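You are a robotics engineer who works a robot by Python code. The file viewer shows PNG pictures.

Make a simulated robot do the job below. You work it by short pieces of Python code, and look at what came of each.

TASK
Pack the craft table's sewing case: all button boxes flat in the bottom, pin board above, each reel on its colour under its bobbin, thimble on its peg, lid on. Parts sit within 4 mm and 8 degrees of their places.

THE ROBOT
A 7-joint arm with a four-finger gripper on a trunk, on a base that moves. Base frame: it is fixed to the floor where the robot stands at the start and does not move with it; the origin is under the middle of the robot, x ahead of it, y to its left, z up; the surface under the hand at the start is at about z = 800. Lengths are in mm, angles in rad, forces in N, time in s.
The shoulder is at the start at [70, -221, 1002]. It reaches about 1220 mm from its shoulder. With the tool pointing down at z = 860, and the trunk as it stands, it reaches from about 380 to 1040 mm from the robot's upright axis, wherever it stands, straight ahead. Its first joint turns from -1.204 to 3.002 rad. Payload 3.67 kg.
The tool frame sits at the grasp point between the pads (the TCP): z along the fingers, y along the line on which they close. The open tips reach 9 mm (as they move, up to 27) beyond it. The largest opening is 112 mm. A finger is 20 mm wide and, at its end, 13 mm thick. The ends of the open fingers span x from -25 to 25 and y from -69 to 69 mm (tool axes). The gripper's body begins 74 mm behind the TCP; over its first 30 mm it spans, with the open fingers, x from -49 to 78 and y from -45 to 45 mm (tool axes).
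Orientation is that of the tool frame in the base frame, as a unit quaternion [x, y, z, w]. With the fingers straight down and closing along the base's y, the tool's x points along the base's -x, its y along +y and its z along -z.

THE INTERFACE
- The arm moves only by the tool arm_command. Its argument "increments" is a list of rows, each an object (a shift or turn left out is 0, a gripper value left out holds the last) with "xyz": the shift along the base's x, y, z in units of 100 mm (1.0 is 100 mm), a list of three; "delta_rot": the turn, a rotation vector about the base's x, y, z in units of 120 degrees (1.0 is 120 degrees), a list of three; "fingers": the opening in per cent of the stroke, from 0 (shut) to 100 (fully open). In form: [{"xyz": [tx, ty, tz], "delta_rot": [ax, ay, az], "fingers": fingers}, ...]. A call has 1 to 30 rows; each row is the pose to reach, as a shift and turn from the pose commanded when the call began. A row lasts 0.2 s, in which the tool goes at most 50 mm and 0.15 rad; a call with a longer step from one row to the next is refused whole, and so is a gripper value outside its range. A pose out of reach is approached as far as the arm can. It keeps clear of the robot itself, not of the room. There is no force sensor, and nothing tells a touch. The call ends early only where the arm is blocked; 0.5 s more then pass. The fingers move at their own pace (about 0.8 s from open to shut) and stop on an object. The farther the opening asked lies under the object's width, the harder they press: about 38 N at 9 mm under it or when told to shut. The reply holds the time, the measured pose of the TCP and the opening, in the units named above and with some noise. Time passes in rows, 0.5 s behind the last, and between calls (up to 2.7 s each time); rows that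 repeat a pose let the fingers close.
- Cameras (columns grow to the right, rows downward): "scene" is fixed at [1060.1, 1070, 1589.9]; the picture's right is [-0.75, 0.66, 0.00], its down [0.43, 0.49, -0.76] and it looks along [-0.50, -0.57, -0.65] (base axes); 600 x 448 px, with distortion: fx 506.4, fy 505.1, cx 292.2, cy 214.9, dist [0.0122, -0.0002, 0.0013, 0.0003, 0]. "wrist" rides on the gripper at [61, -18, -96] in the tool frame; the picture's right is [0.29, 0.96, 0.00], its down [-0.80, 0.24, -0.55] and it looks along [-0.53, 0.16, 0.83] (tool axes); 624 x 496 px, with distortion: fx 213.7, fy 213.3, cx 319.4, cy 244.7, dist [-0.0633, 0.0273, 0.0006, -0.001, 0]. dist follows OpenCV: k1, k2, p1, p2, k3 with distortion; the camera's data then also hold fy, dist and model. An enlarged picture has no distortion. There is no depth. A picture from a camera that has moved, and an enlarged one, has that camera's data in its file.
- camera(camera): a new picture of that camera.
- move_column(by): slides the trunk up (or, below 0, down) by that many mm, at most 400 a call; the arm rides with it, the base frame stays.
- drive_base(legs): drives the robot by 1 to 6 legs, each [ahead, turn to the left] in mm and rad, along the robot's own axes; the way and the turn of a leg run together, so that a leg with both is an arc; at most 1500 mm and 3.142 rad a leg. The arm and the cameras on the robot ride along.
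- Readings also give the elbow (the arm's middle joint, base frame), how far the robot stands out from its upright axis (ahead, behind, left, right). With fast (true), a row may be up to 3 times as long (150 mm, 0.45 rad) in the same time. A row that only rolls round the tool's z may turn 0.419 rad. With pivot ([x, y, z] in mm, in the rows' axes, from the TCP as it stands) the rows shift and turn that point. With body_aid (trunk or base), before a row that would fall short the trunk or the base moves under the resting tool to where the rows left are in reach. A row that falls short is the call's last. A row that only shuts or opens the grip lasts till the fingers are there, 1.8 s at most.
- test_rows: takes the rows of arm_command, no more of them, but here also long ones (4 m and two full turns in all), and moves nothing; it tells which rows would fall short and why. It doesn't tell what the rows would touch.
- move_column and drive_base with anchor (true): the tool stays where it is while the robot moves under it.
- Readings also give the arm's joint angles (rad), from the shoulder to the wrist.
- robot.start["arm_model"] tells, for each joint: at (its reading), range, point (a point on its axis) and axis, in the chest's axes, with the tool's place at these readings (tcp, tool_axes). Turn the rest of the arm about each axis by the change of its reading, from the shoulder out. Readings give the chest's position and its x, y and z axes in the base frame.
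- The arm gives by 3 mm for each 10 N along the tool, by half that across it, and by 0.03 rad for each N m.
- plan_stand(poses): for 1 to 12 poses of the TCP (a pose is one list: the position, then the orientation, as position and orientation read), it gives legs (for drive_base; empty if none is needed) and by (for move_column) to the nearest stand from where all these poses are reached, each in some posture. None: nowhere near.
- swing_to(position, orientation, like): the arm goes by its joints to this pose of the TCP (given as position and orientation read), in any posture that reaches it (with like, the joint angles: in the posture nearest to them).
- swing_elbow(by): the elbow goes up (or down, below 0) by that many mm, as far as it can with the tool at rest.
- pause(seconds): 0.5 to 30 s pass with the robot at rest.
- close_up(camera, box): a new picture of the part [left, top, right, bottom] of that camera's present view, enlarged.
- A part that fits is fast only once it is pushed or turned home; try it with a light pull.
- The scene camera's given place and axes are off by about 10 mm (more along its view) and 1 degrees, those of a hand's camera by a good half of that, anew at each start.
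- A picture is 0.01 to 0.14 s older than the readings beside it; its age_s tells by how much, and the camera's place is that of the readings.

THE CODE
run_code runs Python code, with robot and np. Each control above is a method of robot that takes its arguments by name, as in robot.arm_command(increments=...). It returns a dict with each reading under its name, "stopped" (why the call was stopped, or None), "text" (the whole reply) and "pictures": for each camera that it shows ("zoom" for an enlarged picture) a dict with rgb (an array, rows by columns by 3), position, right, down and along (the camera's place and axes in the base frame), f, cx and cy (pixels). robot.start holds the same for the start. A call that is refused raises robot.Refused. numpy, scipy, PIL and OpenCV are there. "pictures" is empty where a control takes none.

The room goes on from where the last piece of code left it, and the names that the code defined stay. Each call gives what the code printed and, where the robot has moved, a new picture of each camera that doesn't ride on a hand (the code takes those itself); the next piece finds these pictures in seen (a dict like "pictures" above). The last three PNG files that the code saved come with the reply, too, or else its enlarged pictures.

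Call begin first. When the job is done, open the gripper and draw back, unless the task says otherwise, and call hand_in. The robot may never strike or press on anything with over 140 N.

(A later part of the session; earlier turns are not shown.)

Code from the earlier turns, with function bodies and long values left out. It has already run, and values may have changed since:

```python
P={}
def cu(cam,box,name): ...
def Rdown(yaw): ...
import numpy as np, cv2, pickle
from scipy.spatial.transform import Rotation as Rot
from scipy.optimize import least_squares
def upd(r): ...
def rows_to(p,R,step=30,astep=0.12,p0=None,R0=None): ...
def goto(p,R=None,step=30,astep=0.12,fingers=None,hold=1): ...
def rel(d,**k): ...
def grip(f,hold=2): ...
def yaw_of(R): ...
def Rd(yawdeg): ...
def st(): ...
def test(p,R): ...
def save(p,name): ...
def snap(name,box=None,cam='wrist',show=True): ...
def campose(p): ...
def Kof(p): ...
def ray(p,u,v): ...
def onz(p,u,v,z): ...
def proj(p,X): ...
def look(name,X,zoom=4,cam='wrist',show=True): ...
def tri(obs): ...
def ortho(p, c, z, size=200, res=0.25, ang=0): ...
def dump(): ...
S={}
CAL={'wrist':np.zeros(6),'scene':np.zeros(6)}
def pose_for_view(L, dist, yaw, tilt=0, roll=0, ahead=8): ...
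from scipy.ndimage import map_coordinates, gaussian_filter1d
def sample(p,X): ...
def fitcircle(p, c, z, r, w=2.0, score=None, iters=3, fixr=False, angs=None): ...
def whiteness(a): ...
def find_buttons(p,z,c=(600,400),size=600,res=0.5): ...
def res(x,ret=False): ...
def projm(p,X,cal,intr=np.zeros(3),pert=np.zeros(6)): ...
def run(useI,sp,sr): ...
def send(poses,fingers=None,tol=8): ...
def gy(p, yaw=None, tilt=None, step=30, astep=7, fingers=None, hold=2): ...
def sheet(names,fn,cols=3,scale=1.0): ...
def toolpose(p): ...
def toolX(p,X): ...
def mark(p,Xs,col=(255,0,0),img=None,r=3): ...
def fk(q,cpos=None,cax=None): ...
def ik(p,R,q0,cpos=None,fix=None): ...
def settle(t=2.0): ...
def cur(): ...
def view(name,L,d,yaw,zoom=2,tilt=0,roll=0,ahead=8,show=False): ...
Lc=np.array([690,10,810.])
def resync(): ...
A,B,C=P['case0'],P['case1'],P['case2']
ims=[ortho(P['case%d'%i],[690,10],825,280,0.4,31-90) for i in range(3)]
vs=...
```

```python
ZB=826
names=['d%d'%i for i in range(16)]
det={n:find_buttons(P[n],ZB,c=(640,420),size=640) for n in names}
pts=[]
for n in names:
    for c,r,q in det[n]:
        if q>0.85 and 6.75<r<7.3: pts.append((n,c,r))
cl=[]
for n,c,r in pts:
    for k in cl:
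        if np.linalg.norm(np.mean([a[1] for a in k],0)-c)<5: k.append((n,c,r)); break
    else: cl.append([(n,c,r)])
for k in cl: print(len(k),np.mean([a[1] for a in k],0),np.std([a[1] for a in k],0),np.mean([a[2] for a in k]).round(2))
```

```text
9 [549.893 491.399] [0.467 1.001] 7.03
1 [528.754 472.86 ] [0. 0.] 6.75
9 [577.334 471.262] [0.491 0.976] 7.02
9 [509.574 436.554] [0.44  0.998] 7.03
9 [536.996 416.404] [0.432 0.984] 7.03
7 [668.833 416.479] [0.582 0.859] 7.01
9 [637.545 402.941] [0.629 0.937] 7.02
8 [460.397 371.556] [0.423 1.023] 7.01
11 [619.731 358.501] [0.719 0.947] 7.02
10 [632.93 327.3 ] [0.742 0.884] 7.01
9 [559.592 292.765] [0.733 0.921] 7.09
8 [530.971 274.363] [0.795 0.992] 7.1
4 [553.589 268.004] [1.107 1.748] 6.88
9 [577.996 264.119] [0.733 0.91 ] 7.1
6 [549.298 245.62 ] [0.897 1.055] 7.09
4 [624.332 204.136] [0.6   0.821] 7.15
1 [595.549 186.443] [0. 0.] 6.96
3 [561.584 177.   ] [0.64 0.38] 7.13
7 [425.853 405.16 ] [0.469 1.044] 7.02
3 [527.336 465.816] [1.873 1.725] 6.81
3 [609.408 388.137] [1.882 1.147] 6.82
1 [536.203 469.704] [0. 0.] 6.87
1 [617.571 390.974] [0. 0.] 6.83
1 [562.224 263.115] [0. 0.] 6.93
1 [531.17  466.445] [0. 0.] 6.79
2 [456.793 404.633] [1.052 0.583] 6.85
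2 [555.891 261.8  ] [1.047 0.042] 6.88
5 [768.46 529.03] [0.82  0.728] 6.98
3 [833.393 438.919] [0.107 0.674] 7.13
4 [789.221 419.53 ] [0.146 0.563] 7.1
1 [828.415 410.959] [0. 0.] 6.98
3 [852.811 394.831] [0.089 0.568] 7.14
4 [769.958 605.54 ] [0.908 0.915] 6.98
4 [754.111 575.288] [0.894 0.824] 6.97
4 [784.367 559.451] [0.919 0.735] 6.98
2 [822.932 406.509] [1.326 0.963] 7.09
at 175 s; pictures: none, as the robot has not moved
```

```python
B0={'r1':(549.9,491.4),'r2':(577.3,471.3),'r3':(509.6,436.6),'r4':(537,416.4),'g1':(668.8,416.5),'g2':(637.5,402.9),'g3':(619.7,358.5),'g4':(632.9,327.3),'o1':(425.9,405.2),'o2':(460.4,371.6),'k1':(559.6,292.8),'k2':(531,274.4),'k3':(578,264.1),'k4':(549.3,245.6),'t1':(624.3,204.1),'t2':(561.6,177),'y1':(768.5,529),'y2':(784.4,559.5),'y3':(754.1,575.3),'y4':(770,605.5),'b1':(789.2,419.5),'b2':(833.4,438.9),'b3':(852.8,394.8)}
keys=list(B0); nk=len(keys)
oi={}
for n in names:
    I=[];U=[]
    for c,r,q in det[n]:
        if q>0.85 and 6.85<r<7.3:
            for k,b in B0.items():
                if np.linalg.norm(c-b)<3.5: I.append(keys.index(k)); U.append(proj(P[n],[*c,ZB]))
    oi[n]=(np.array(I),np.array(U))
def run(useI,sp,sr,names=names,usetp=False):
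    PP={n:dict(P[n]) for n in names}
    if usetp:
        for n in names: PP[n]['position']=PP[n]['position']+PP[n]['tp']-toolpose(P[n])[0]
    no=sum(len(oi[n][0]) for n in names)*2
    def res(x):
        X=x[9:9+3*nk].reshape(-1,3); pe=x[9+3*nk:].reshape(-1,6); out=[]
        for j,n in enumerate(names): out.append((projm(PP[n],X[oi[n][0]],x[:6],x[6:9],pe[j])-oi[n][1]).ravel()/0.06)
        out.append((pe/np.array([sp]*3+[sr]*3)).ravel()); out.append(x[6:9]/(0.01 if useI else 1e-6))
        return np.concatenate(out)
    x0=np.r_[CAL['wrist'],0,0,0,np.array([[*B0[k],ZB] for k in keys]).ravel(),np.zeros(6*len(names))]
    g=least_squares(res,x0,x_scale='jac',loss='soft_l1',f_scale=2,max_nfev=30); x=g.x
    cov=np.linalg.pinv(g.jac.T@g.jac); sd=np.sqrt(np.diag(cov))
    print('I',useI,sp,sr,'cal',x[:3],np.degrees(x[3:6]),'intr',x[6:9]*100,'rms',np.sqrt((g.fun[:no]**2).mean())*0.06,'sd',sd[:3],np.degrees(sd[3:6]),sd[6:9]*100,'cost',g.cost)
    X=x[9:9+3*nk].reshape(-1,3); print('  z',X[:,2].mean(),X[:,2].std(),'pitch',np.linalg.norm(X[4]-X[5]),np.linalg.norm(X[0]-X[2])/2)
    print('  pert rms',np.sqrt((x[9+3*nk:].reshape(-1,6)**2).mean(0))*[1,1,1,1e3,1e3,1e3])
    return x
xa=run(False,0.4,0.001); xb=run(True,0.4,0.001); xc=run(True,0.4,0.001,usetp=True)
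print(xb[9+3*nk:].reshape(-1,6)*[1,1,1,1e3,1e3,1e3]); print(xb[9:9+3*nk].reshape(-1,3))
```

```text
I False 0.4 0.001 cal [ 1.413  1.889 14.   ] [ 0.247 -0.346 -0.28 ] intr [-0. -0.  0.] rms 0.03916053596066791 sd [0.156 0.329 0.564] [0.023 0.031 0.046] [0. 0. 0.] cost 116.10327052842158
  z 824.4373138811712 0.17963956217522933 pitch 33.983152122531685 33.96156674482683
  pert rms [0.383 0.601 0.657 1.008 0.658 1.081]
I True 0.4 0.001 cal [ 1.293  2.435 13.091] [ 0.178 -0.35  -0.292] intr [ 0.185 -0.095  0.27 ] rms 0.029359611752964872 sd [0.158 0.335 0.586] [0.026 0.03  0.045] [0.061 0.023 0.042] cost 87.18961022863381
  z 824.8389907912906 0.08025079783359317 pitch 33.96669833308073 33.95479663423545
  pert rms [0.372 0.568 0.633 0.834 0.73  1.11 ]
I True 0.4 0.001 cal [ 0.974  1.615 13.422] [ 0.198 -0.356 -0.273] intr [ 0.18  -0.097  0.241] rms 0.028935561933880357 sd [0.158 0.358 0.612] [0.026 0.031 0.048] [0.062 0.023 0.042] cost 90.9730264382621
  z 824.0942412763203 0.11701260268276713 pitch 34.006889014064036 33.99370330114119
  pert rms [0.573 0.623 0.514 0.86  0.686 1.098]
[[ 0.231  0.715  0.394  0.103 -0.536 -0.735]
 [-0.679 -0.469  0.238 -0.702  1.104 -0.019]
 [ 0.616 -0.083 -0.235  0.24  -0.639 -0.142]
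 [-0.114 -0.263  0.425  0.004  0.495 -1.04 ]
 [ 0.276 -0.113 -0.077  0.176  0.886  1.715]
 [-0.229 -0.859 -0.635 -0.62   0.193  0.503]
 [ 0.342 -0.648  0.557 -0.269 -0.508  1.929]
 [-0.007  1.315  0.569  2.53  -0.048 -1.228]
 [-0.419  0.503  0.013 -0.586 -0.915 -1.93 ]
 [-0.325  0.849  0.261  1.408  0.599 -0.034]
 [ 0.181  0.382 -0.762  0.014 -0.212  1.434]
 [ 0.253  0.262  0.028  0.757 -0.745 -0.041]
 [-0.116 -0.164 -0.045 -0.524 -0.067  1.525]
 [ 0.46  -0.413 -1.222 -0.134 -1.387 -0.02 ]
 [-0.673 -0.237 -1.41  -0.606  1.225 -0.03 ]
 [ 0.058 -0.126  0.89  -0.324 -0.254 -1.245]]
[[549.653 491.5   824.851]
 [577.039 471.425 824.864]
 [509.507 436.727 824.855]
 [536.88  416.654 824.859]
 [668.927 416.512 824.824]
 [637.644 403.279 824.852]
 [619.629 358.776 824.821]
 [632.861 327.515 824.815]
 [425.898 405.06  824.793]
 [460.455 371.696 824.8  ]
 [559.644 292.858 824.787]
 [531.119 274.442 824.745]
 [578.033 264.314 824.807]
 [549.506 245.936 824.815]
 [624.488 204.581 824.808]
 [562.101 177.932 824.811]
 [768.069 528.972 825.027]
 [783.776 559.072 824.991]
 [753.666 574.782 824.973]
 [769.386 604.903 824.97 ]
 [789.347 419.878 824.695]
 [833.256 439.304 824.8  ]
 [852.707 395.403 824.735]]
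at 175 s; pictures: none, as the robot has not moved
```

```python
CAL['wrist']=xb[:6].copy(); INTR={'wrist':xb[6:9].copy(),'scene':np.zeros(3)}
BX=dict(zip(keys,xb[9:9+3*nk].reshape(-1,3)))
lib5=r'''
def Kof(p):
    s,dx,dy=INTR[p.get('cam','scene')]; f=p['f']; fy=p.get('fy',f)
    return np.array([[f*(1+s),0,p['cx']+f*dx],[0,fy*(1+s),p['cy']+fy*dy],[0,0,1]])
def ray(p,u,v):
    K=Kof(p)
    if p.get('dist') is not None:
        x,y=cv2.undistortPoints(np.array([[[u,v]]],float),K,np.array(p['dist']))[0,0]
    else: x,y=(u-K[0,2])/K[0,0],(v-K[1,2])/K[1,1]
    o,M=campose(p); d=M@np.array([x,y,1.]); return o,d/np.linalg.norm(d)
def proj(p,X):
    o,M=campose(p); X=np.asarray(X,float); c=(X-o)@M; K=Kof(p)
    x=c[...,0]/c[...,2]; y=c[...,1]/c[...,2]
    if p.get('dist') is not None:
        k1,k2,p1,p2,k3=p['dist']; r2=x*x+y*y; g=1+k1*r2+k2*r2*r2+k3*r2**3
        x,y=x*g+2*p1*x*y+p2*(r2+2*x*x), y*g+p1*(r2+2*y*y)+2*p2*x*y
    return np.stack([K[0,0]*x+K[0,2],K[1,1]*y+K[1,2]],-1)
'''
open('lib5.py','w').write(lib5); exec(lib5)
# cells relative to the knob, in cell units
SH={'teal':[(-1,0),(0,0),(1,0)],'black':[(-.5,-.5),(.5,-.5),(.5,.5),(-.5,.5)],'orange':[(0,0),(1,0),(0,1)],'green':[(0,0),(1,0),(2,0),(0,1),(0,2)],
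'red':[(-1,0),(0,0),(1,0),(-1,1),(1,1)],'blue':[(-1,0),(0,0),(1,0),(0,1)],'yellow':[(-1,-.5),(0,-.5),(0,.5),(1,.5)]}
free={(i,j) for i in range(6) for j in range(5)}-{(1,0),(5,2)}
opts={}
for n,c in SH.items():
    o={}
    for k in range(4):
        cc=np.array(c,float)@np.array([[np.cos(k*np.pi/2),np.sin(k*np.pi/2)],[-np.sin(k*np.pi/2),np.cos(k*np.pi/2)]])
        for t in free:
            off=np.array(t)-cc[0]; cs=frozenset(tuple(int(round(a)) for a in q) for q in cc+off)
            if cs<=free and cs not in o: o[cs]=(k*90,off.round(2))
    opts[n]=o
sols=[]
def solve(fr,left,acc):
    if not left: sols.append(dict(acc)); return
    c=min(fr)
    for n in left:
        for cs,v in opts[n].items():
            if c in cs and cs<=fr: solve(fr-cs,[m for m in left if m!=n],acc+[(n,(cs,v))])
solve(frozenset(free),list(SH),[])
print(len(sols))
for s in sols:
    for j in range(4,-1,-1): print(' '.join(next(({'black':'K'}.get(n,n[0].upper()) for n,(cs,v) in s.items() if (i,j) in cs),'#') for i in range(6)))
    print({n:v for n,(cs,v) in s.items()})
```

```text
1
B T T T K K
B B Y Y K K
B Y Y G O #
R R R G O O
R # R G G G
{'red': (180, array([1., 1.])), 'blue': (270, array([-0.,  3.])), 'yellow': (0, array([2. , 2.5])), 'teal': (0, array([2., 4.])), 'green': (0, array([3., 0.])), 'orange': (0, array([4., 1.])), 'black': (0, array([4.5, 3.5]))}
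at 175 s; pictures: none, as the robot has not moved
```

```python
def R2(a): a=np.radians(a); return np.array([[np.cos(a),-np.sin(a)],[np.sin(a),np.cos(a)]])
BT={n:np.array([c for c in SH[n] if c!=(0,0)],float)*34 for n in SH}
pre={'teal':'t','black':'k','orange':'o','green':'g','red':'r','blue':'b','yellow':'y'}
import itertools
def fit2d(A,B):
    a,b=A.mean(0),B.mean(0); H=(A-a).T@(B-b); th=np.degrees(np.arctan2(H[0,1]-H[1,0],H[0,0]+H[1,1])); t=b-R2(th)@a
    return t,th,np.abs(A@R2(th).T+t-B).max()
BP={}
for n in SH:
    Bm=np.array([BX[k][:2] for k in keys if k[0]==pre[n]]); c=[]
    for pm in itertools.permutations(range(len(Bm))):
        t,th,e=fit2d(BT[n],Bm[list(pm)])
        if e<1: c.append((t.round(2),round(th,2),round(e,2)))
    print(n,c); BP[n]=c
def outline(n,g=1.0):
    m=np.zeros((1600,1600),np.uint8)
    for c in SH[n]:
        a=(np.array(c)*340+800).astype(int); m[a[1]-170:a[1]+170,a[0]-170:a[0]+170]=1
    k=int(round(g*10)); 
    if k>0: m=cv2.erode(m,np.ones((2*k+1,2*k+1),np.uint8))
    ct=cv2.findContours(m,cv2.RETR_EXTERNAL,cv2.CHAIN_APPROX_SIMPLE)[0][0]
    ct=cv2.approxPolyDP(ct,4,True)[:,0,:]
    return np.round((ct-799.5)/10*2)/2
def drawo(o,pts,c,size,res,ang,col=(255,255,0),closed=True):
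    n=o.shape[0]; l=(np.array(pts)[:,:2]-np.array(c[:2]))@R2(ang); px=np.stack([l[:,0]/res+(n-1)/2,-l[:,1]/res+(n-1)/2],1)
    cv2.polylines(o,[np.round(px*16).astype(np.int32)],closed,col,1,cv2.LINE_AA,4); return o
def grid(o,size,res,stp=10):
    n=o.shape[0]
    for a in np.arange(-(size//2//stp)*stp,size/2,stp):
        u=int(round(a/res+(n-1)/2)); cv2.line(o,(u,0),(u,6),(255,255,255),1); cv2.line(o,(0,u),(6,u),(255,255,255),1)
        if a%(2*stp)==0:
            cv2.putText(o,'%d'%a,(u-8,18),0,0.35,(255,255,255),1); cv2.putText(o,'%d'%(-a),(8,u+4),0,0.35,(255,255,255),1)
    return o
ims=[]
for n,v in [('red','d10'),('black','d1'),('green','d11'),('orange','d9')]:
    t,th,_=BP[n][0]; p=P[v]
    # own-image alignment
    cs=np.array([fitcircle(p,b@R2(th).T+t,824.8,7,2,whiteness)[0] for b in BT[n]]); t,th,e=fit2d(BT[n],cs)
    c=t+R2(th)@BT[n].mean(0)
    o=ortho(p,c,823.5,130,0.2,th); drawo(o,outline(n,1.0)@R2(th).T+t,c,130,0.2,th); ims.append(grid(o,130,0.2))
sheet(ims,'sh.png',2)
```

```text
teal [(array([593.29, 191.26]), np.float64(-156.87), np.float64(0.07)), (array([593.29, 191.26]), np.float64(23.13), np.float64(0.07))]
black [(array([554.58, 269.39]), np.float64(-147.19), np.float64(0.05)), (array([554.58, 269.39]), np.float64(-57.19), np.float64(0.05)), (array([554.58, 269.39]), np.float64(122.81), np.float64(0.05)), (array([554.58, 269.39]), np.float64(32.81), np.float64(0.05))]
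orange [(array([459.87, 405.67]), np.float64(-178.99), np.float64(0.02)), (array([426.48, 371.08]), np.float64(1.01), np.float64(0.02))]
green [(array([606.34, 390.06]), np.float64(-67.06), np.float64(0.07))]
red [(array([529.56, 464.13]), np.float64(-126.25), np.float64(0.05)), (array([556.98, 444.03]), np.float64(53.75), np.float64(0.05))]
blue [(array([821.02, 407.62]), np.float64(-21.12), np.float64(0.04))]
yellow [(array([768.72, 566.93]), np.float64(62.44), np.float64(0.05)), (array([768.72, 566.93]), np.float64(-117.56), np.float64(0.05))]
at 175 s; pictures: sh.png
```

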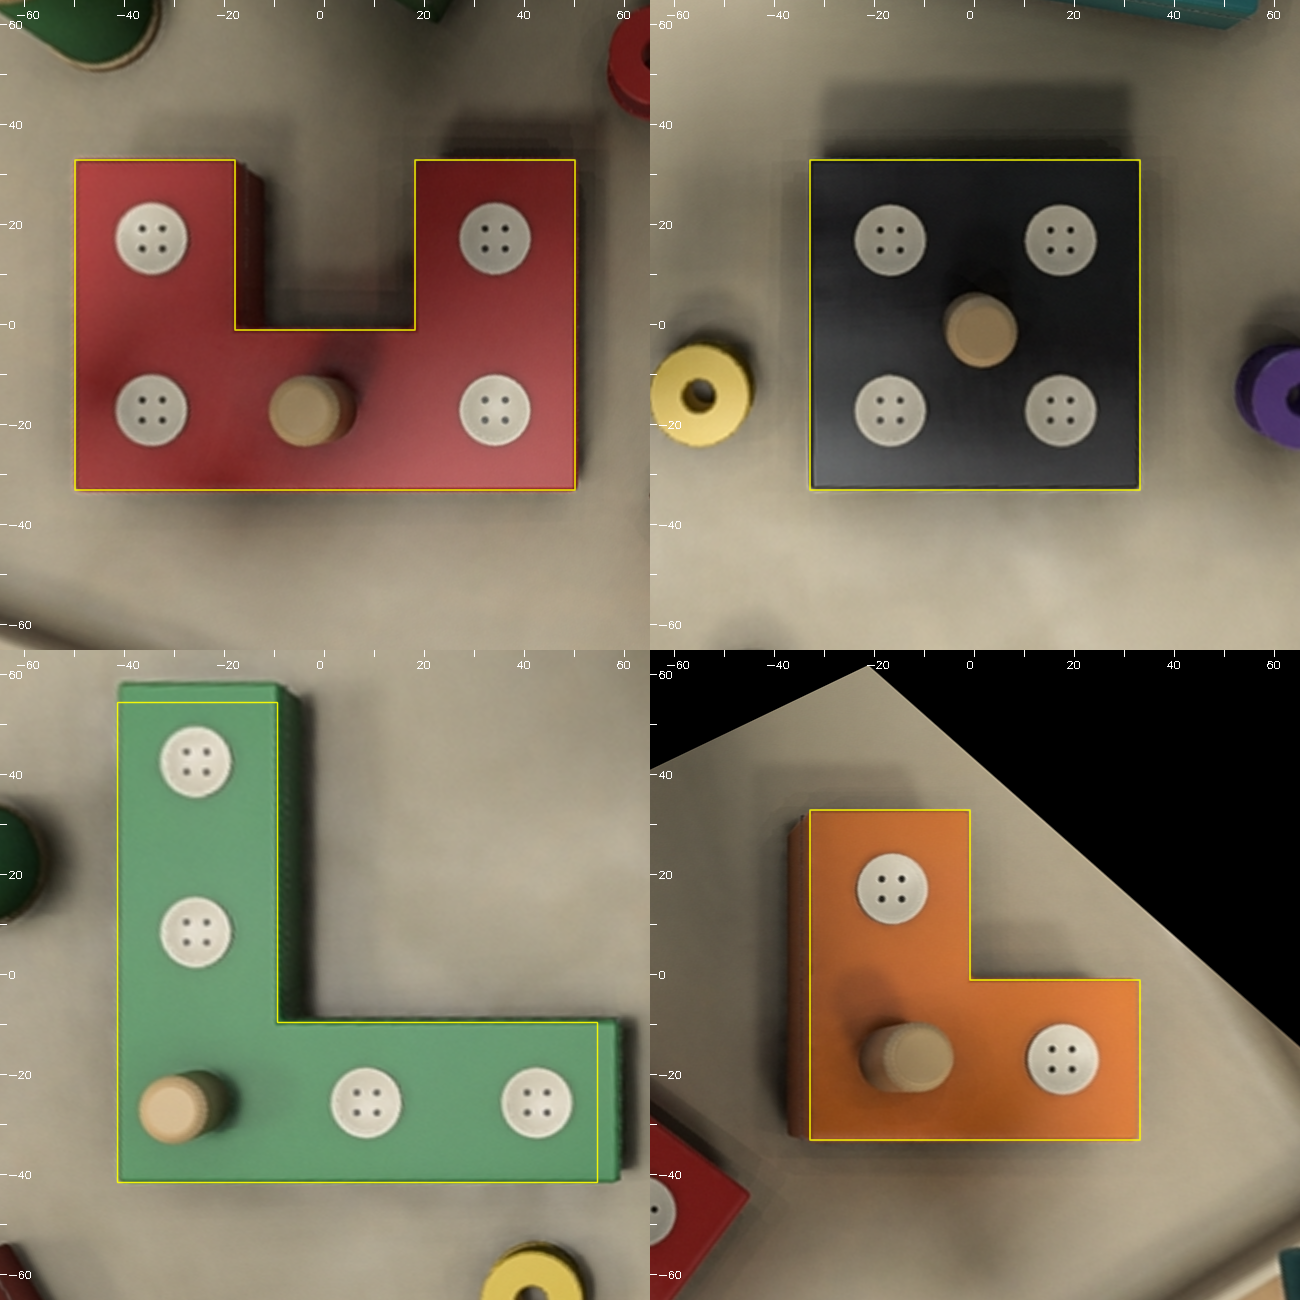

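```python
def campose(p):
    M=np.array([p['right'],p['down'],p['along']]).T
    M=Rot.from_matrix(M).as_matrix(); o=np.array(p['position'],float)
    c=CAL[p.get('cam','scene')]; pe=p.get('pert',np.zeros(6))
    return o+M@c[:3]+pe[:3], Rot.from_rotvec(pe[3:]).as_matrix()@M@Rot.from_rotvec(c[3:6]).as_matrix()
for j,n in enumerate(names): P[n]['pert']=xb[9+3*nk:].reshape(-1,6)[j]
def outline(n,g=1.0):
    m=np.zeros((2000,2000),np.uint8)
    for c in SH[n]:
        a=(np.array(c)*340+1000).astype(int); m[a[1]-170:a[1]+170,a[0]-170:a[0]+170]=1
    k=int(round(g*10))
    if k>0: m=cv2.erode(m,np.ones((2*k+1,2*k+1),np.uint8))
    ct=cv2.findContours(m,cv2.RETR_EXTERNAL,cv2.CHAIN_APPROX_SIMPLE)[0][0]
    ct=cv2.approxPolyDP(ct,4,True)[:,0,:]
    return np.round((ct-999.5)/10*2)/2
BP={n:(v[0][0],v[0][1]) for n,v in BP.items()}
def inview(p,X,m=15):
    uv=proj(p,X); H,W=p['rgb'].shape[:2]; return m<uv[0]<W-m and m<uv[1]<H-m
def circ3d(ns,X,r,score=None,w=2.5,qmin=0.6,verbose=False):
    X=np.array(X,float)
    for it in range(4):
        ob=[];rs=[];used=[]
        for n in ns:
            p=P[n]
            if not inview(p,X,30): continue
            c,rr,q=fitcircle(p,X,X[2],r,w if it<2 else 1.2,score)
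            if verbose and it==3: print('  ',n,c,rr,q)
            if q>=qmin: ob.append((p,*proj(p,[*c,X[2]]))); rs.append(rr); used.append(n)
        if len(ob)<2: return X,r,None,used
        X,e=tri(ob); r=float(np.median(rs))
    return X,r,np.round(e,2),used
wood=lambda a:a[...,0]+a[...,1]
for n in SH: print(n,circ3d(names,[*BP[n][0],838.5],6.3,None,qmin=0.5))
sheet([grid(ortho(P[v],c,812,200,0.3,0),200,0.3) for v,c in [('d11',(720,300)),('d15',(690,560)),('d0',(530,290)),('d14',(700,620))]],'sh.png',2)
```

```text
teal (array([593.336, 191.217, 837.68 ]), 6.517270278589059, array([0.02, 0.07, 0.06]), ['d0', 'd2', 'd8'])
black (array([554.592, 269.357, 837.629]), 6.5223153282949085, array([0.02, 0.05, 0.01, 0.02, 0.03, 0.02, 0.04, 0.06]), ['d0', 'd1', 'd2', 'd3', 'd5', 'd6', 'd7', 'd8'])
orange (array([459.884, 405.691, 837.475]), 6.361983410414808, array([0.12, 0.09, 0.13, 0.07, 0.09, 0.26, 0.09, 0.11]), ['d0', 'd3', 'd4', 'd5', 'd6', 'd7', 'd8', 'd9'])
green (array([606.398, 390.03 , 837.64 ]), 6.435044124694409, array([0.05, 0.04, 0.08, 0.08, 0.02, 0.03, 0.04, 0.04, 0.06, 0.02]), ['d0', 'd1', 'd3', 'd4', 'd5', 'd6', 'd7', 'd8', 'd10', 'd11'])
red (array([529.582, 464.135, 837.636]), 6.439618717812193, array([0.01, 0.04, 0.06, 0.02, 0.03, 0.04, 0.01, 0.02, 0.02]), ['d0', 'd3', 'd4', 'd5', 'd6', 'd7', 'd8', 'd9', 'd10'])
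blue (array([821.012, 407.629, 837.693]), 6.493110322331145, array([0.03, 0.01, 0.06, 0.06]), ['d5', 'd11', 'd12', 'd13'])
yellow (array([768.709, 566.773, 837.214]), 6.162033904527034, array([0.16, 0.2 , 0.14, 0.21]), ['d12', 'd13', 'd14', 'd15'])
at 175 s; pictures: sh.png
```

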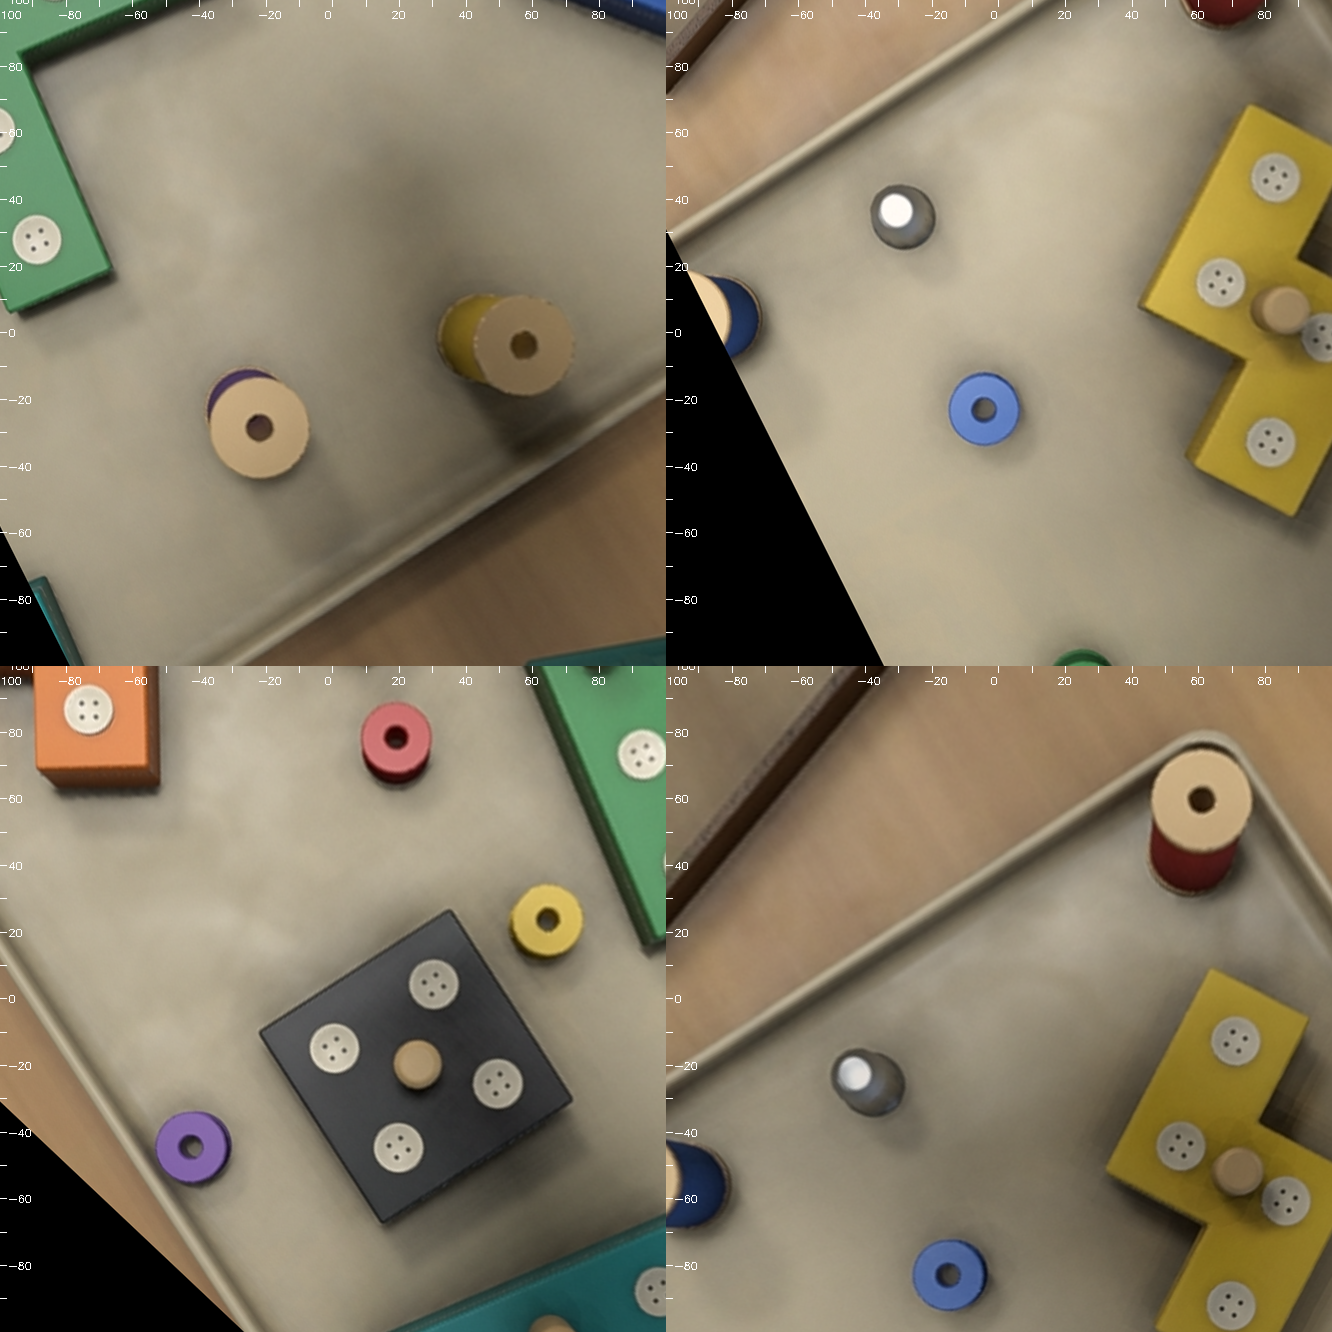

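```python
def guess(v,xy,z,z0=812):
    p=P[v]; return onz(p,*proj(p,[*xy,z0]),z)
G={'R_purple':guess('d11',(698,271.5),840),'R_yellow':guess('d11',(777.5,296.5),840),'R_red':guess('d14',(761,680),840),
   'R_green':onz(P['d3'],(1434-1122)/0.6,135/0.6,840),'R_blue':onz(P['d14'],(1039-748)/0.6,(1088-894)/0.6,840),
   'B_blue':guess('d15',(685.5,537),814),'B_red':guess('d0',(549,368.5),814),'B_yellow':guess('d0',(594.5,313.5),814),'B_purple':guess('d0',(487.5,245.5),814),'B_green':onz(P['d15'],(1188-1122)/0.6,(971-894)/0.6,814)}
OBJ={}
for k,X in G.items():
    a=circ3d(names,X,13 if k[0]=='R' else 10.3,None,w=2.5,qmin=0.55); print(k,X.round(1),a)
    OBJ[k]=a[0]
    print('    hole',circ3d(a[3],a[0],3.6,None,w=1.0,qmin=0.6)[:2])
print(tri([(P[v],*proj(P[v],[*xy,812])) for v,xy in [('d15',(659,597)),('d14',(656.7,597.7))]]))
```

```text
R_purple [695.3 275.7 840. ] (array([694.94 , 276.354, 843.111]), 13.344942975990044, array([0.1 , 0.12, 0.11, 0.13, 0.08]), ['d0', 'd2', 'd5', 'd8', 'd11'])
    hole (array([694.932, 276.22 , 843.534]), 3.520000145325525)
R_yellow [767.2 298.4 840. ] (array([766.09 , 298.57 , 842.863]), 13.348652433816254, array([0.28, 0.19, 0.2 ]), ['d5', 'd11', 'd12'])
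    hole (array([766.079, 298.51 , 843.142]), 3.5831656742308544)
R_red [758.4 667.7 840. ] (array([757.952, 666.113, 842.642]), 13.49592821791357, array([0.04, 0.04]), ['d14', 'd15'])
    hole (array([757.945, 665.96 , 843.259]), 3.5369689830615574)
R_green [639.6 486.6 840. ] (array([639.65 , 486.569, 840.   ]), 13, None, ['d3'])
    hole (array([639.65 , 486.569, 840.   ]), 3.6)
R_blue [603.5 563.9 840. ] (array([604.096, 564.304, 843.022]), 13.548917617708337, None, ['d14'])
    hole (array([604.096, 564.304, 843.022]), 3.6)
B_blue [685.5 537.2 814. ] (array([685.465, 537.304, 816.75 ]), 10.383508191956661, array([0.22, 0.16, 0.17, 0.15, 0.11, 0.19]), ['d5', 'd11', 'd12', 'd13', 'd14', 'd15'])
    hole (array([685.596, 537.384, 816.861]), 3.4612897495673236)
B_red [549.  367.8 814. ] (array([548.892, 366.684, 817.022]), 10.430032403462873, array([0.1 , 0.01, 0.1 , 0.16, 0.18, 0.11, 0.27, 0.07, 0.07]), ['d0', 'd1', 'd3', 'd4', 'd5', 'd6', 'd7', 'd8', 'd10'])
    hole (array([548.932, 366.65 , 816.576]), 3.5305649335957128)
B_yellow [594.2 313.1 814. ] (array([593.694, 312.789, 816.538]), 10.262854771173235, array([0.05, 0.07, 0.09, 0.03, 0.06, 0.05, 0.04, 0.09, 0.09]), ['d0', 'd1', 'd2', 'd3', 'd4', 'd5', 'd6', 'd7', 'd8'])
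    hole (array([593.668, 312.866, 816.8  ]), 3.470987376209129)
B_purple [487.9 245.6 814. ] (array([488.366, 245.895, 816.843]), 10.373591458117275, array([0.1 , 0.11, 0.04, 0.03, 0.07, 0.08]), ['d0', 'd1', 'd2', 'd3', 'd6', 'd8'])
    hole (array([488.328, 245.822, 816.808]), 3.368685732081944)
B_green [715.6 451.9 814. ] (array([715.44 , 452.688, 816.654]), 10.461673039963692, array([0.06, 0.12, 0.1 , 0.1 , 0.29, 0.31, 0.16]), ['d3', 'd5', 'd6', 'd11', 'd12', 'd13', 'd15'])
    hole (array([715.42 , 452.73 , 816.658]), 3.401642524870578)
(array([660.519, 595.468, 826.5  ]), [np.float64(0.08642347938230092), np.float64(0.08642347938240343)])
at 175 s; pictures: none, as the robot has not moved
```

```python
for n in['s_tray1','s_tray2','s_lid']: P[n]['cam']='scene'
man={'s_tray1':{'t2':(147,61),'t1':(91,115),'k2':(264,110),'k1':(246,140),'k3':(198,130),'o2':(437,138),'o1':(510,141),'r4':(392,222),'r3':(445,220),'r2':(398,299),'r1':(455,297),'g4':(184,214),'g3':(230,231),'g2':(249,283),'g1':(219,319)},
's_tray2':{'b1':(174,114),'b3':(68,140),'b2':(128,166),'y1':(294,200),'y2':(301,245),'y3':(358,235),'y4':(367,281)}}
so=[(n,k,np.array(uv,float)) for n in man for k,uv in man[n].items()]
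def rs(x):
    CAL['scene']=x; return np.r_[np.concatenate([proj(P[n],BX[k])-uv for n,k,uv in so]),x[:3]/30*0.3]
g=least_squares(rs,np.zeros(6),x_scale=[1,1,1,.001,.001,.001]); rs(g.x); print(g.x,np.abs(g.fun).max())
so=[(n,k,proj(P[n],[*fitcircle(P[n],BX[k],824.8,7,1.5,whiteness)[0],824.8])) for n,k,uv in so]
g=least_squares(rs,g.x,x_scale=[1,1,1,.001,.001,.001],loss='soft_l1',f_scale=0.3); rs(g.x); print(g.x[:3],np.degrees(g.x[3:]),np.sqrt((g.fun**2).mean()))
def circ(c,r,z,n=48): t=np.linspace(0,2*np.pi,n); return np.stack([c[0]+r*np.cos(t),c[1]+r*np.sin(t),np.full(n,z)],1)
def draw(p,Xs,img=None,col=(255,0,0),s=1,closed=False):
    a=cv2.resize(p['rgb'],None,fx=s,fy=s,interpolation=cv2.INTER_CUBIC) if img is None else img
    for X in Xs:
        uv=(proj(p,np.array(X,float))+0.5)*s-0.5; cv2.polylines(a,[np.round(uv*16).astype(np.int32)],closed,col,1,cv2.LINE_AA,4)
    return a
gy([640,420,1060],30); settle()
p=look('s1',[720,570,815],6,cam='scene',show=False)
def box3(n,t,th,z): o=outline(n)@R2(th).T+t; o=np.r_[o,o[:1]]; return np.c_[o,np.full(len(o),z)]
a=draw(p,[box3('yellow',*BP['yellow'],823.5),box3('yellow',*BP['yellow'],805.5),circ(OBJ['B_blue'],10.3,816.7),circ(OBJ['B_blue'],10.3,805.5),circ(OBJ['R_red'],13.4,843.2),circ(OBJ['R_red'],13.4,805.5),circ((660.5,595.5),9.5,805.5),circ((660.5,595.5),4,826.5),circ(BP['yellow'][0],6.5,838.5)],s=2)
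save(a,'sh.png'); save(p,'s1.png')
```

```text
[-9.357 -0.868  8.632  0.006 -0.003 -0.018] 1.0109892030611718
[-11.153  -0.765   8.659] [ 0.362 -0.094 -1.071] 0.06396803425954645
at 179 s; pictures: scene, sh.png, s1.png
```

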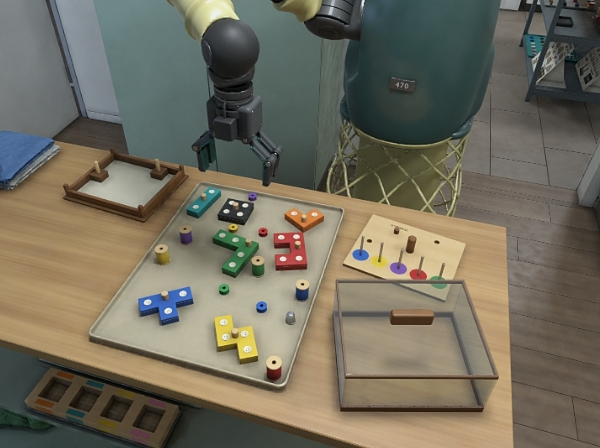

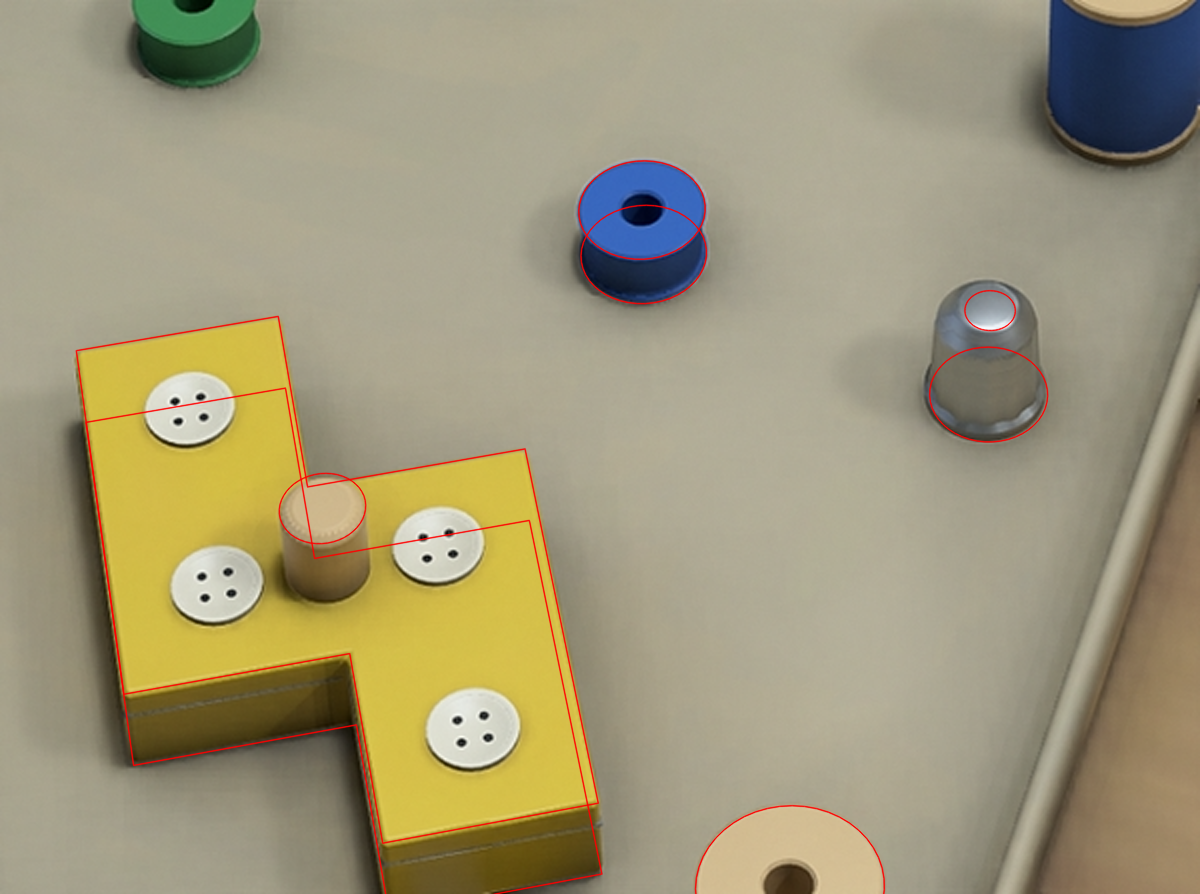

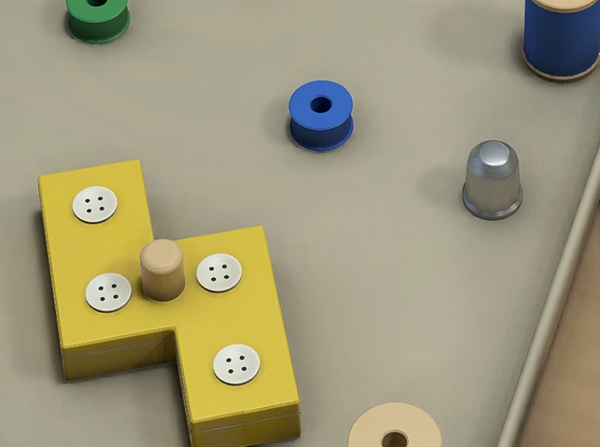

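```python
look('s_case',[690,10,825],4.5,cam='scene',show=False)
gy([660,200,1030],30)
Lc=np.array([695,2,820.])
for i,(yaw,d,ah) in enumerate([(-80,270,24),(10,270,24),(100,270,24),(190,270,24)]):
    view('e%d'%i,Lc,d,yaw,1.8,ahead=ah)
sheet(['e%d'%i for i in range(4)],'sh.png',2); sheet(['s_case'],'sh2.png',1,2)
```

```text
e0 err [-0.64 -0.06 -1.18] [ 1.1  6.4 -2.1] [ 2.709  1.635  0.545  2.07  -1.566 -1.7    2.396] 1158.3
e1 err [-0.15 -0.89 -1.13] [-1.4  0.9 -0.9] [ 2.47   1.785  0.876  2.096 -1.623 -1.822  0.723] 1154.0
e2 err [-0.29 -0.47 -0.12] [ 3.9 -0.2 -5.2] [ 2.423  1.7    0.876  1.937 -1.606 -1.747 -0.941] 1153.5
e3 err [-0.86  0.81 -0.72] [ 4.4  4.3 -1.6] [ 2.384  1.548  0.819  1.909 -1.531 -1.623 -2.429] 1154.0
at 204 s; pictures: scene, sh.png, sh2.png
```

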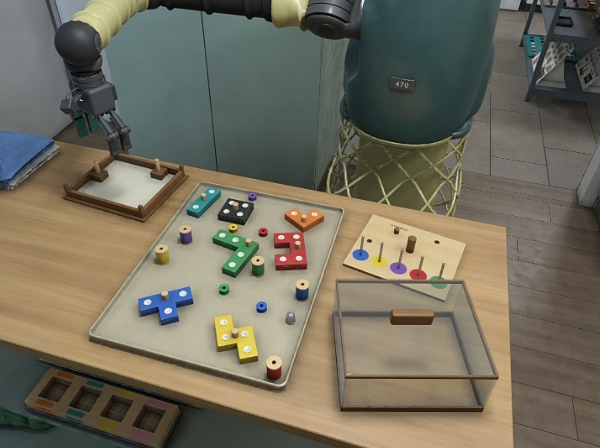

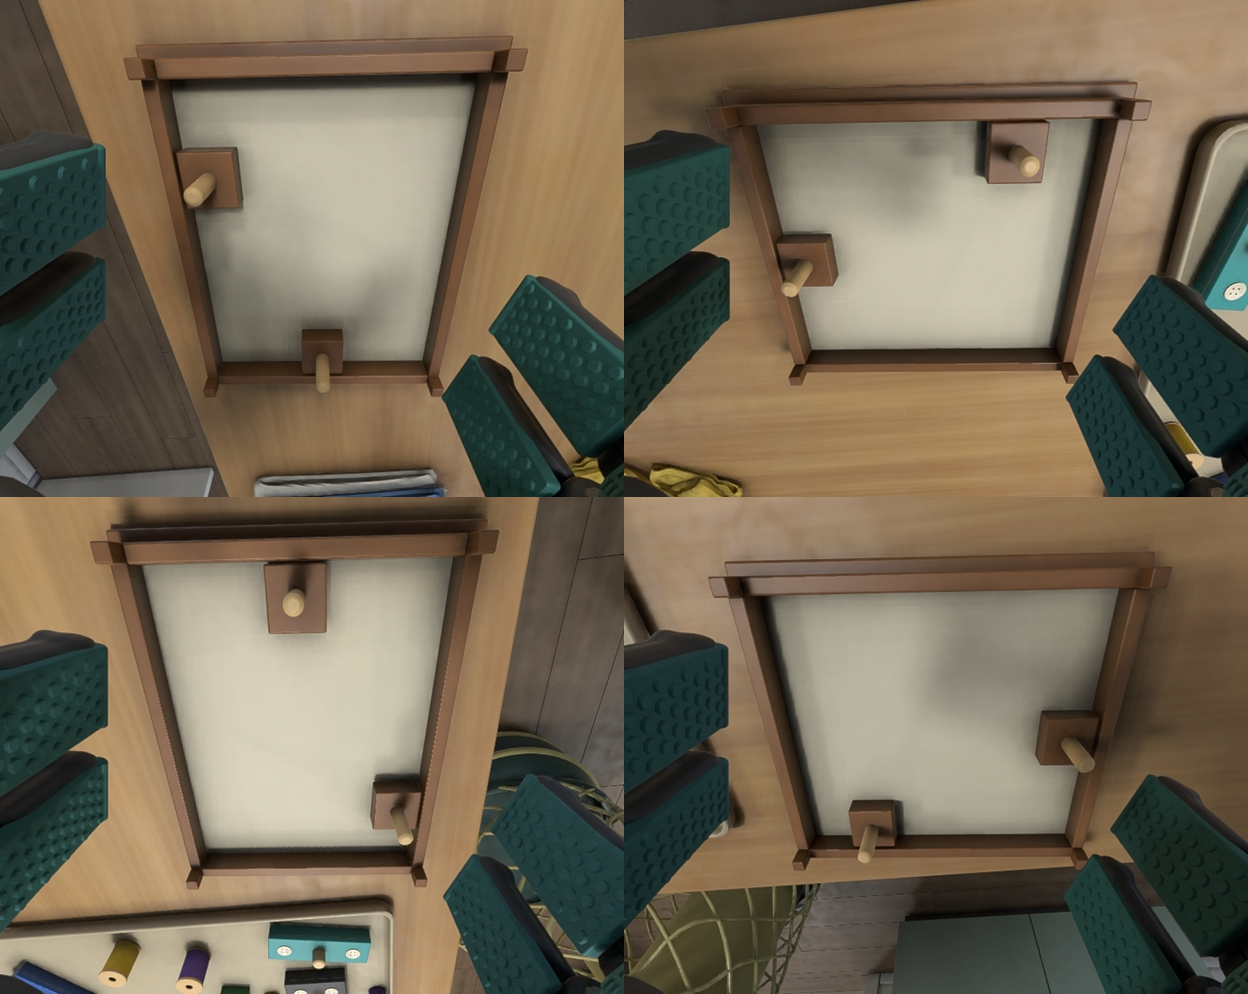

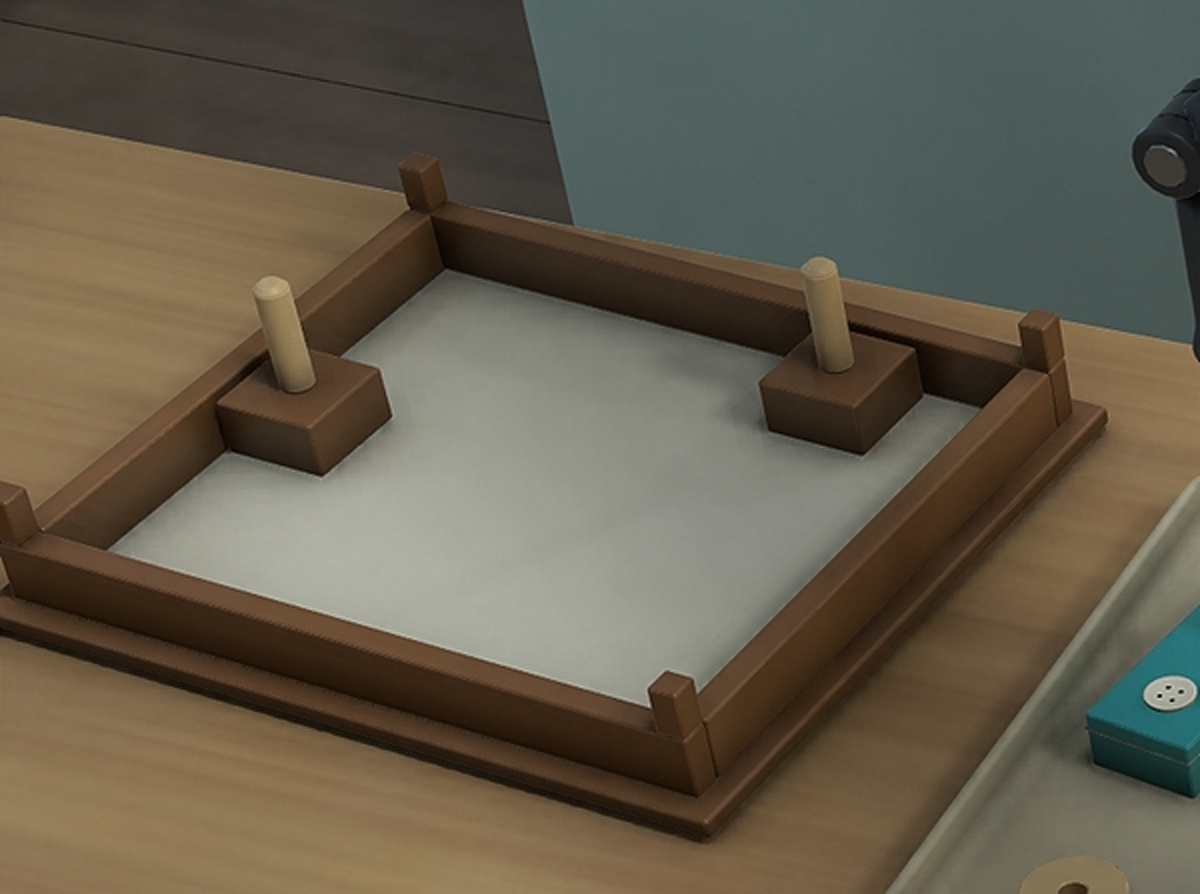

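```python
lib6=r'''
def boxedges(b,ds=4,skipv=False):
    lo,hi=np.array(b[:3]),np.array(b[3:]); out=[]
    for ax in range(3):
        if ax==2 and skipv: continue
        o1,o2=[(1,2),(0,2),(0,1)][ax]
        for s1 in(0,1):
            for s2 in(0,1):
                out.append((ax,o1,s1,o2,s2))
    return out
def mksamples(boxes,ds=3,use=None,skipv=False):
    # returns box index, fractional coordinates, axis
    I=[];F=[];A=[]
    for i,b in enumerate(boxes):
        if use is not None and i not in use: continue
        sz=np.array(b[3:])-np.array(b[:3])
        for ax,o1,s1,o2,s2 in boxedges(b,skipv=skipv):
            n=max(1,int((sz[ax]-3)/ds)); 
            for t in (1.5+(np.arange(n)+0.5)/n*(sz[ax]-3))/sz[ax]:
                f=np.zeros(3); f[ax]=t; f[o1]=s1; f[o2]=s2; I.append(i);F.append(f);A.append(ax)
    return np.array(I),np.array(F),np.array(A)
def sampts(boxes,I,F):
    B=np.array(boxes,float); return B[I,:3]+(B[I,3:]-B[I,:3])*F
def hits(X,o,boxes,shr=0.3):
    B=np.array(boxes,float); d=o-X; d[np.abs(d)<1e-9]=1e-9
    t1=(B[None,:,:3]+shr-X[:,None])/d[:,None]; t2=(B[None,:,3:]-shr-X[:,None])/d[:,None]
    tn=np.minimum(t1,t2).max(-1); tf=np.maximum(t1,t2).min(-1)
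    return ((tf>np.maximum(tn,0))&(tn<1)).any(1)
def findedge(p,X,D,w,sig=0.7,gmin=3):
    uv=proj(p,X); t=proj(p,X+D*0.5)-uv; t/=np.linalg.norm(t,axis=1)[:,None]+1e-9; nrm=np.stack([-t[:,1],t[:,0]],1)
    s=np.arange(-w-3,w+3.01,0.25); img=p['rgb'].astype(np.float32); a=0
    for k in(-1.5,-0.5,0.5,1.5):
        q=(uv[:,None]+nrm[:,None]*s[None,:,None]+t[:,None]*k).astype(np.float32)
        a=a+cv2.remap(img,q[...,0],q[...,1],cv2.INTER_LINEAR,borderMode=cv2.BORDER_REPLICATE)/4
    g=np.linalg.norm(gaussian_filter1d(a,sig*4,axis=1,order=1),axis=-1)*4
    m=np.abs(s)<=w; g=g[:,m]; s=s[m]; k=g.argmax(1); ar=np.arange(len(k))
    ok=(k>0)&(k<len(s)-1)&(g[ar,k]>gmin); kk=np.clip(k,1,len(s)-2)
    y0,y1,y2=g[ar,kk-1],g[ar,kk],g[ar,kk+1]; off=s[kk]+0.25*np.clip(0.5*(y0-y2)/(y0-2*y1+y2-1e-9),-1,1)
    H,W=img.shape[:2]; ok&=(uv[:,0]>w+3)&(uv[:,0]<W-w-4)&(uv[:,1]>w+3)&(uv[:,1]<H-w-4)
    return uv+nrm*off[:,None],nrm,g[ar,k],ok
def T3(th): return Rot.from_euler('z',th,degrees=True).as_matrix()
'''
open('lib6.py','w').write(lib6); exec(lib6)
CP=dict(a=103,b=86,w=8,zf=807,zw=829,zp=845,zb=825,hb=16,pl=7,zpl=806,z0=801,pw=8)
def caseboxes(c):
    a,b,w=c['a'],c['b'],c['w']; B=[]
    B+=[[-a-w,-b,c['zf'],-a,b,c['zw']],[a,-b,c['zf'],a+w,b,c['zw']],[-a,-b-w,c['zf'],a,-b,c['zw']],[-a,b,c['zf'],a,b+w,c['zw']]]
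    for sx in(-1,1):
        for sy in(-1,1):
            xs=sorted([sx*(a+w-c['pw']),sx*(a+w)]); ys=sorted([sy*(b+w-c['pw']),sy*(b+w)]); B.append([xs[0],ys[0],c['zf'],xs[1],ys[1],c['zp']])
    for (i,j) in[(1,0),(5,2)]:
        x,y=(i-2.5)*34,(j-2)*34; B.append([x-c['hb'],y-c['hb'],c['zf'],x+c['hb'],y+c['hb'],c['zb']])
    B.append([-a-w-c['pl'],-b-w-c['pl'],c['z0'],a+w+c['pl'],b+w+c['pl'],c['zpl']])
    return B
def drawboxes(p,B,pose,s=2,img=None,col=(255,255,0)):
    I,F,A=mksamples(B,2); X=sampts(B,I,F); M=T3(pose[2]); t=np.array([pose[0],pose[1],0]); o=(campose(p)[0]-t)@M
    X=X[~hits(X,o,B)]@M.T+t
    a=cv2.resize(p['rgb'],None,fx=s,fy=s,interpolation=cv2.INTER_CUBIC) if img is None else img
    for uv in (proj(p,X)+0.5)*s-0.5:
        if 0<=uv[0]<a.shape[1]-1 and 0<=uv[1]<a.shape[0]-1: a[int(round(uv[1])),int(round(uv[0]))]=col
    return a
E=[P['e%d'%i] for i in range(4)]
pp=[tri([(E[0],133,68),(E[1],1143-624,110),(E[2],420,880-497),(E[3],800-624,861-497)]),tri([(E[0],519,60),(E[1],1073-624,376),(E[2],193,882-497),(E[3],716-624,587-497)]),tri([(E[0],437,389),(E[1],796-624,378),(E[2],99,552-497),(E[3],1163-624,577-497)]),tri([(E[0],210,391),(E[1],716-624,117),(E[2],490,541-497),(E[3],1080-624,862-497)])]
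for q in pp: print(q[0],np.round(q[1],2))
c4=np.array([q[0] for q in pp]); print(c4.mean(0),np.linalg.norm(c4[0]-c4[1]),np.linalg.norm(c4[1]-c4[2]))
t,th,e=fit2d(np.array([[-107,-90],[-107,90],[107,90],[107,-90.]]),c4[:,:2]); print(t,th,e); CASE=np.array([*t,th])
sheet([drawboxes(E[1],caseboxes(CP),CASE),drawboxes(P['s_case'],caseboxes(CP),CASE)],'sh.png',1)
```

```text
[572.056  55.77  839.873] [1.04 2.   0.64 1.33]
[731.742 139.717 841.408] [2.9  1.22 1.82 2.08]
[832.249 -50.47  840.525] [1.31 1.09 1.3  2.19]
[ 671.741 -134.378  841.006] [1.63 0.72 1.71 1.18]
[701.947   2.66  840.703] 180.41342582000308 215.11332807301952
[701.947   2.66 ] -62.27926324928145 0.8592949822681248
at 204 s; pictures: sh.png
```

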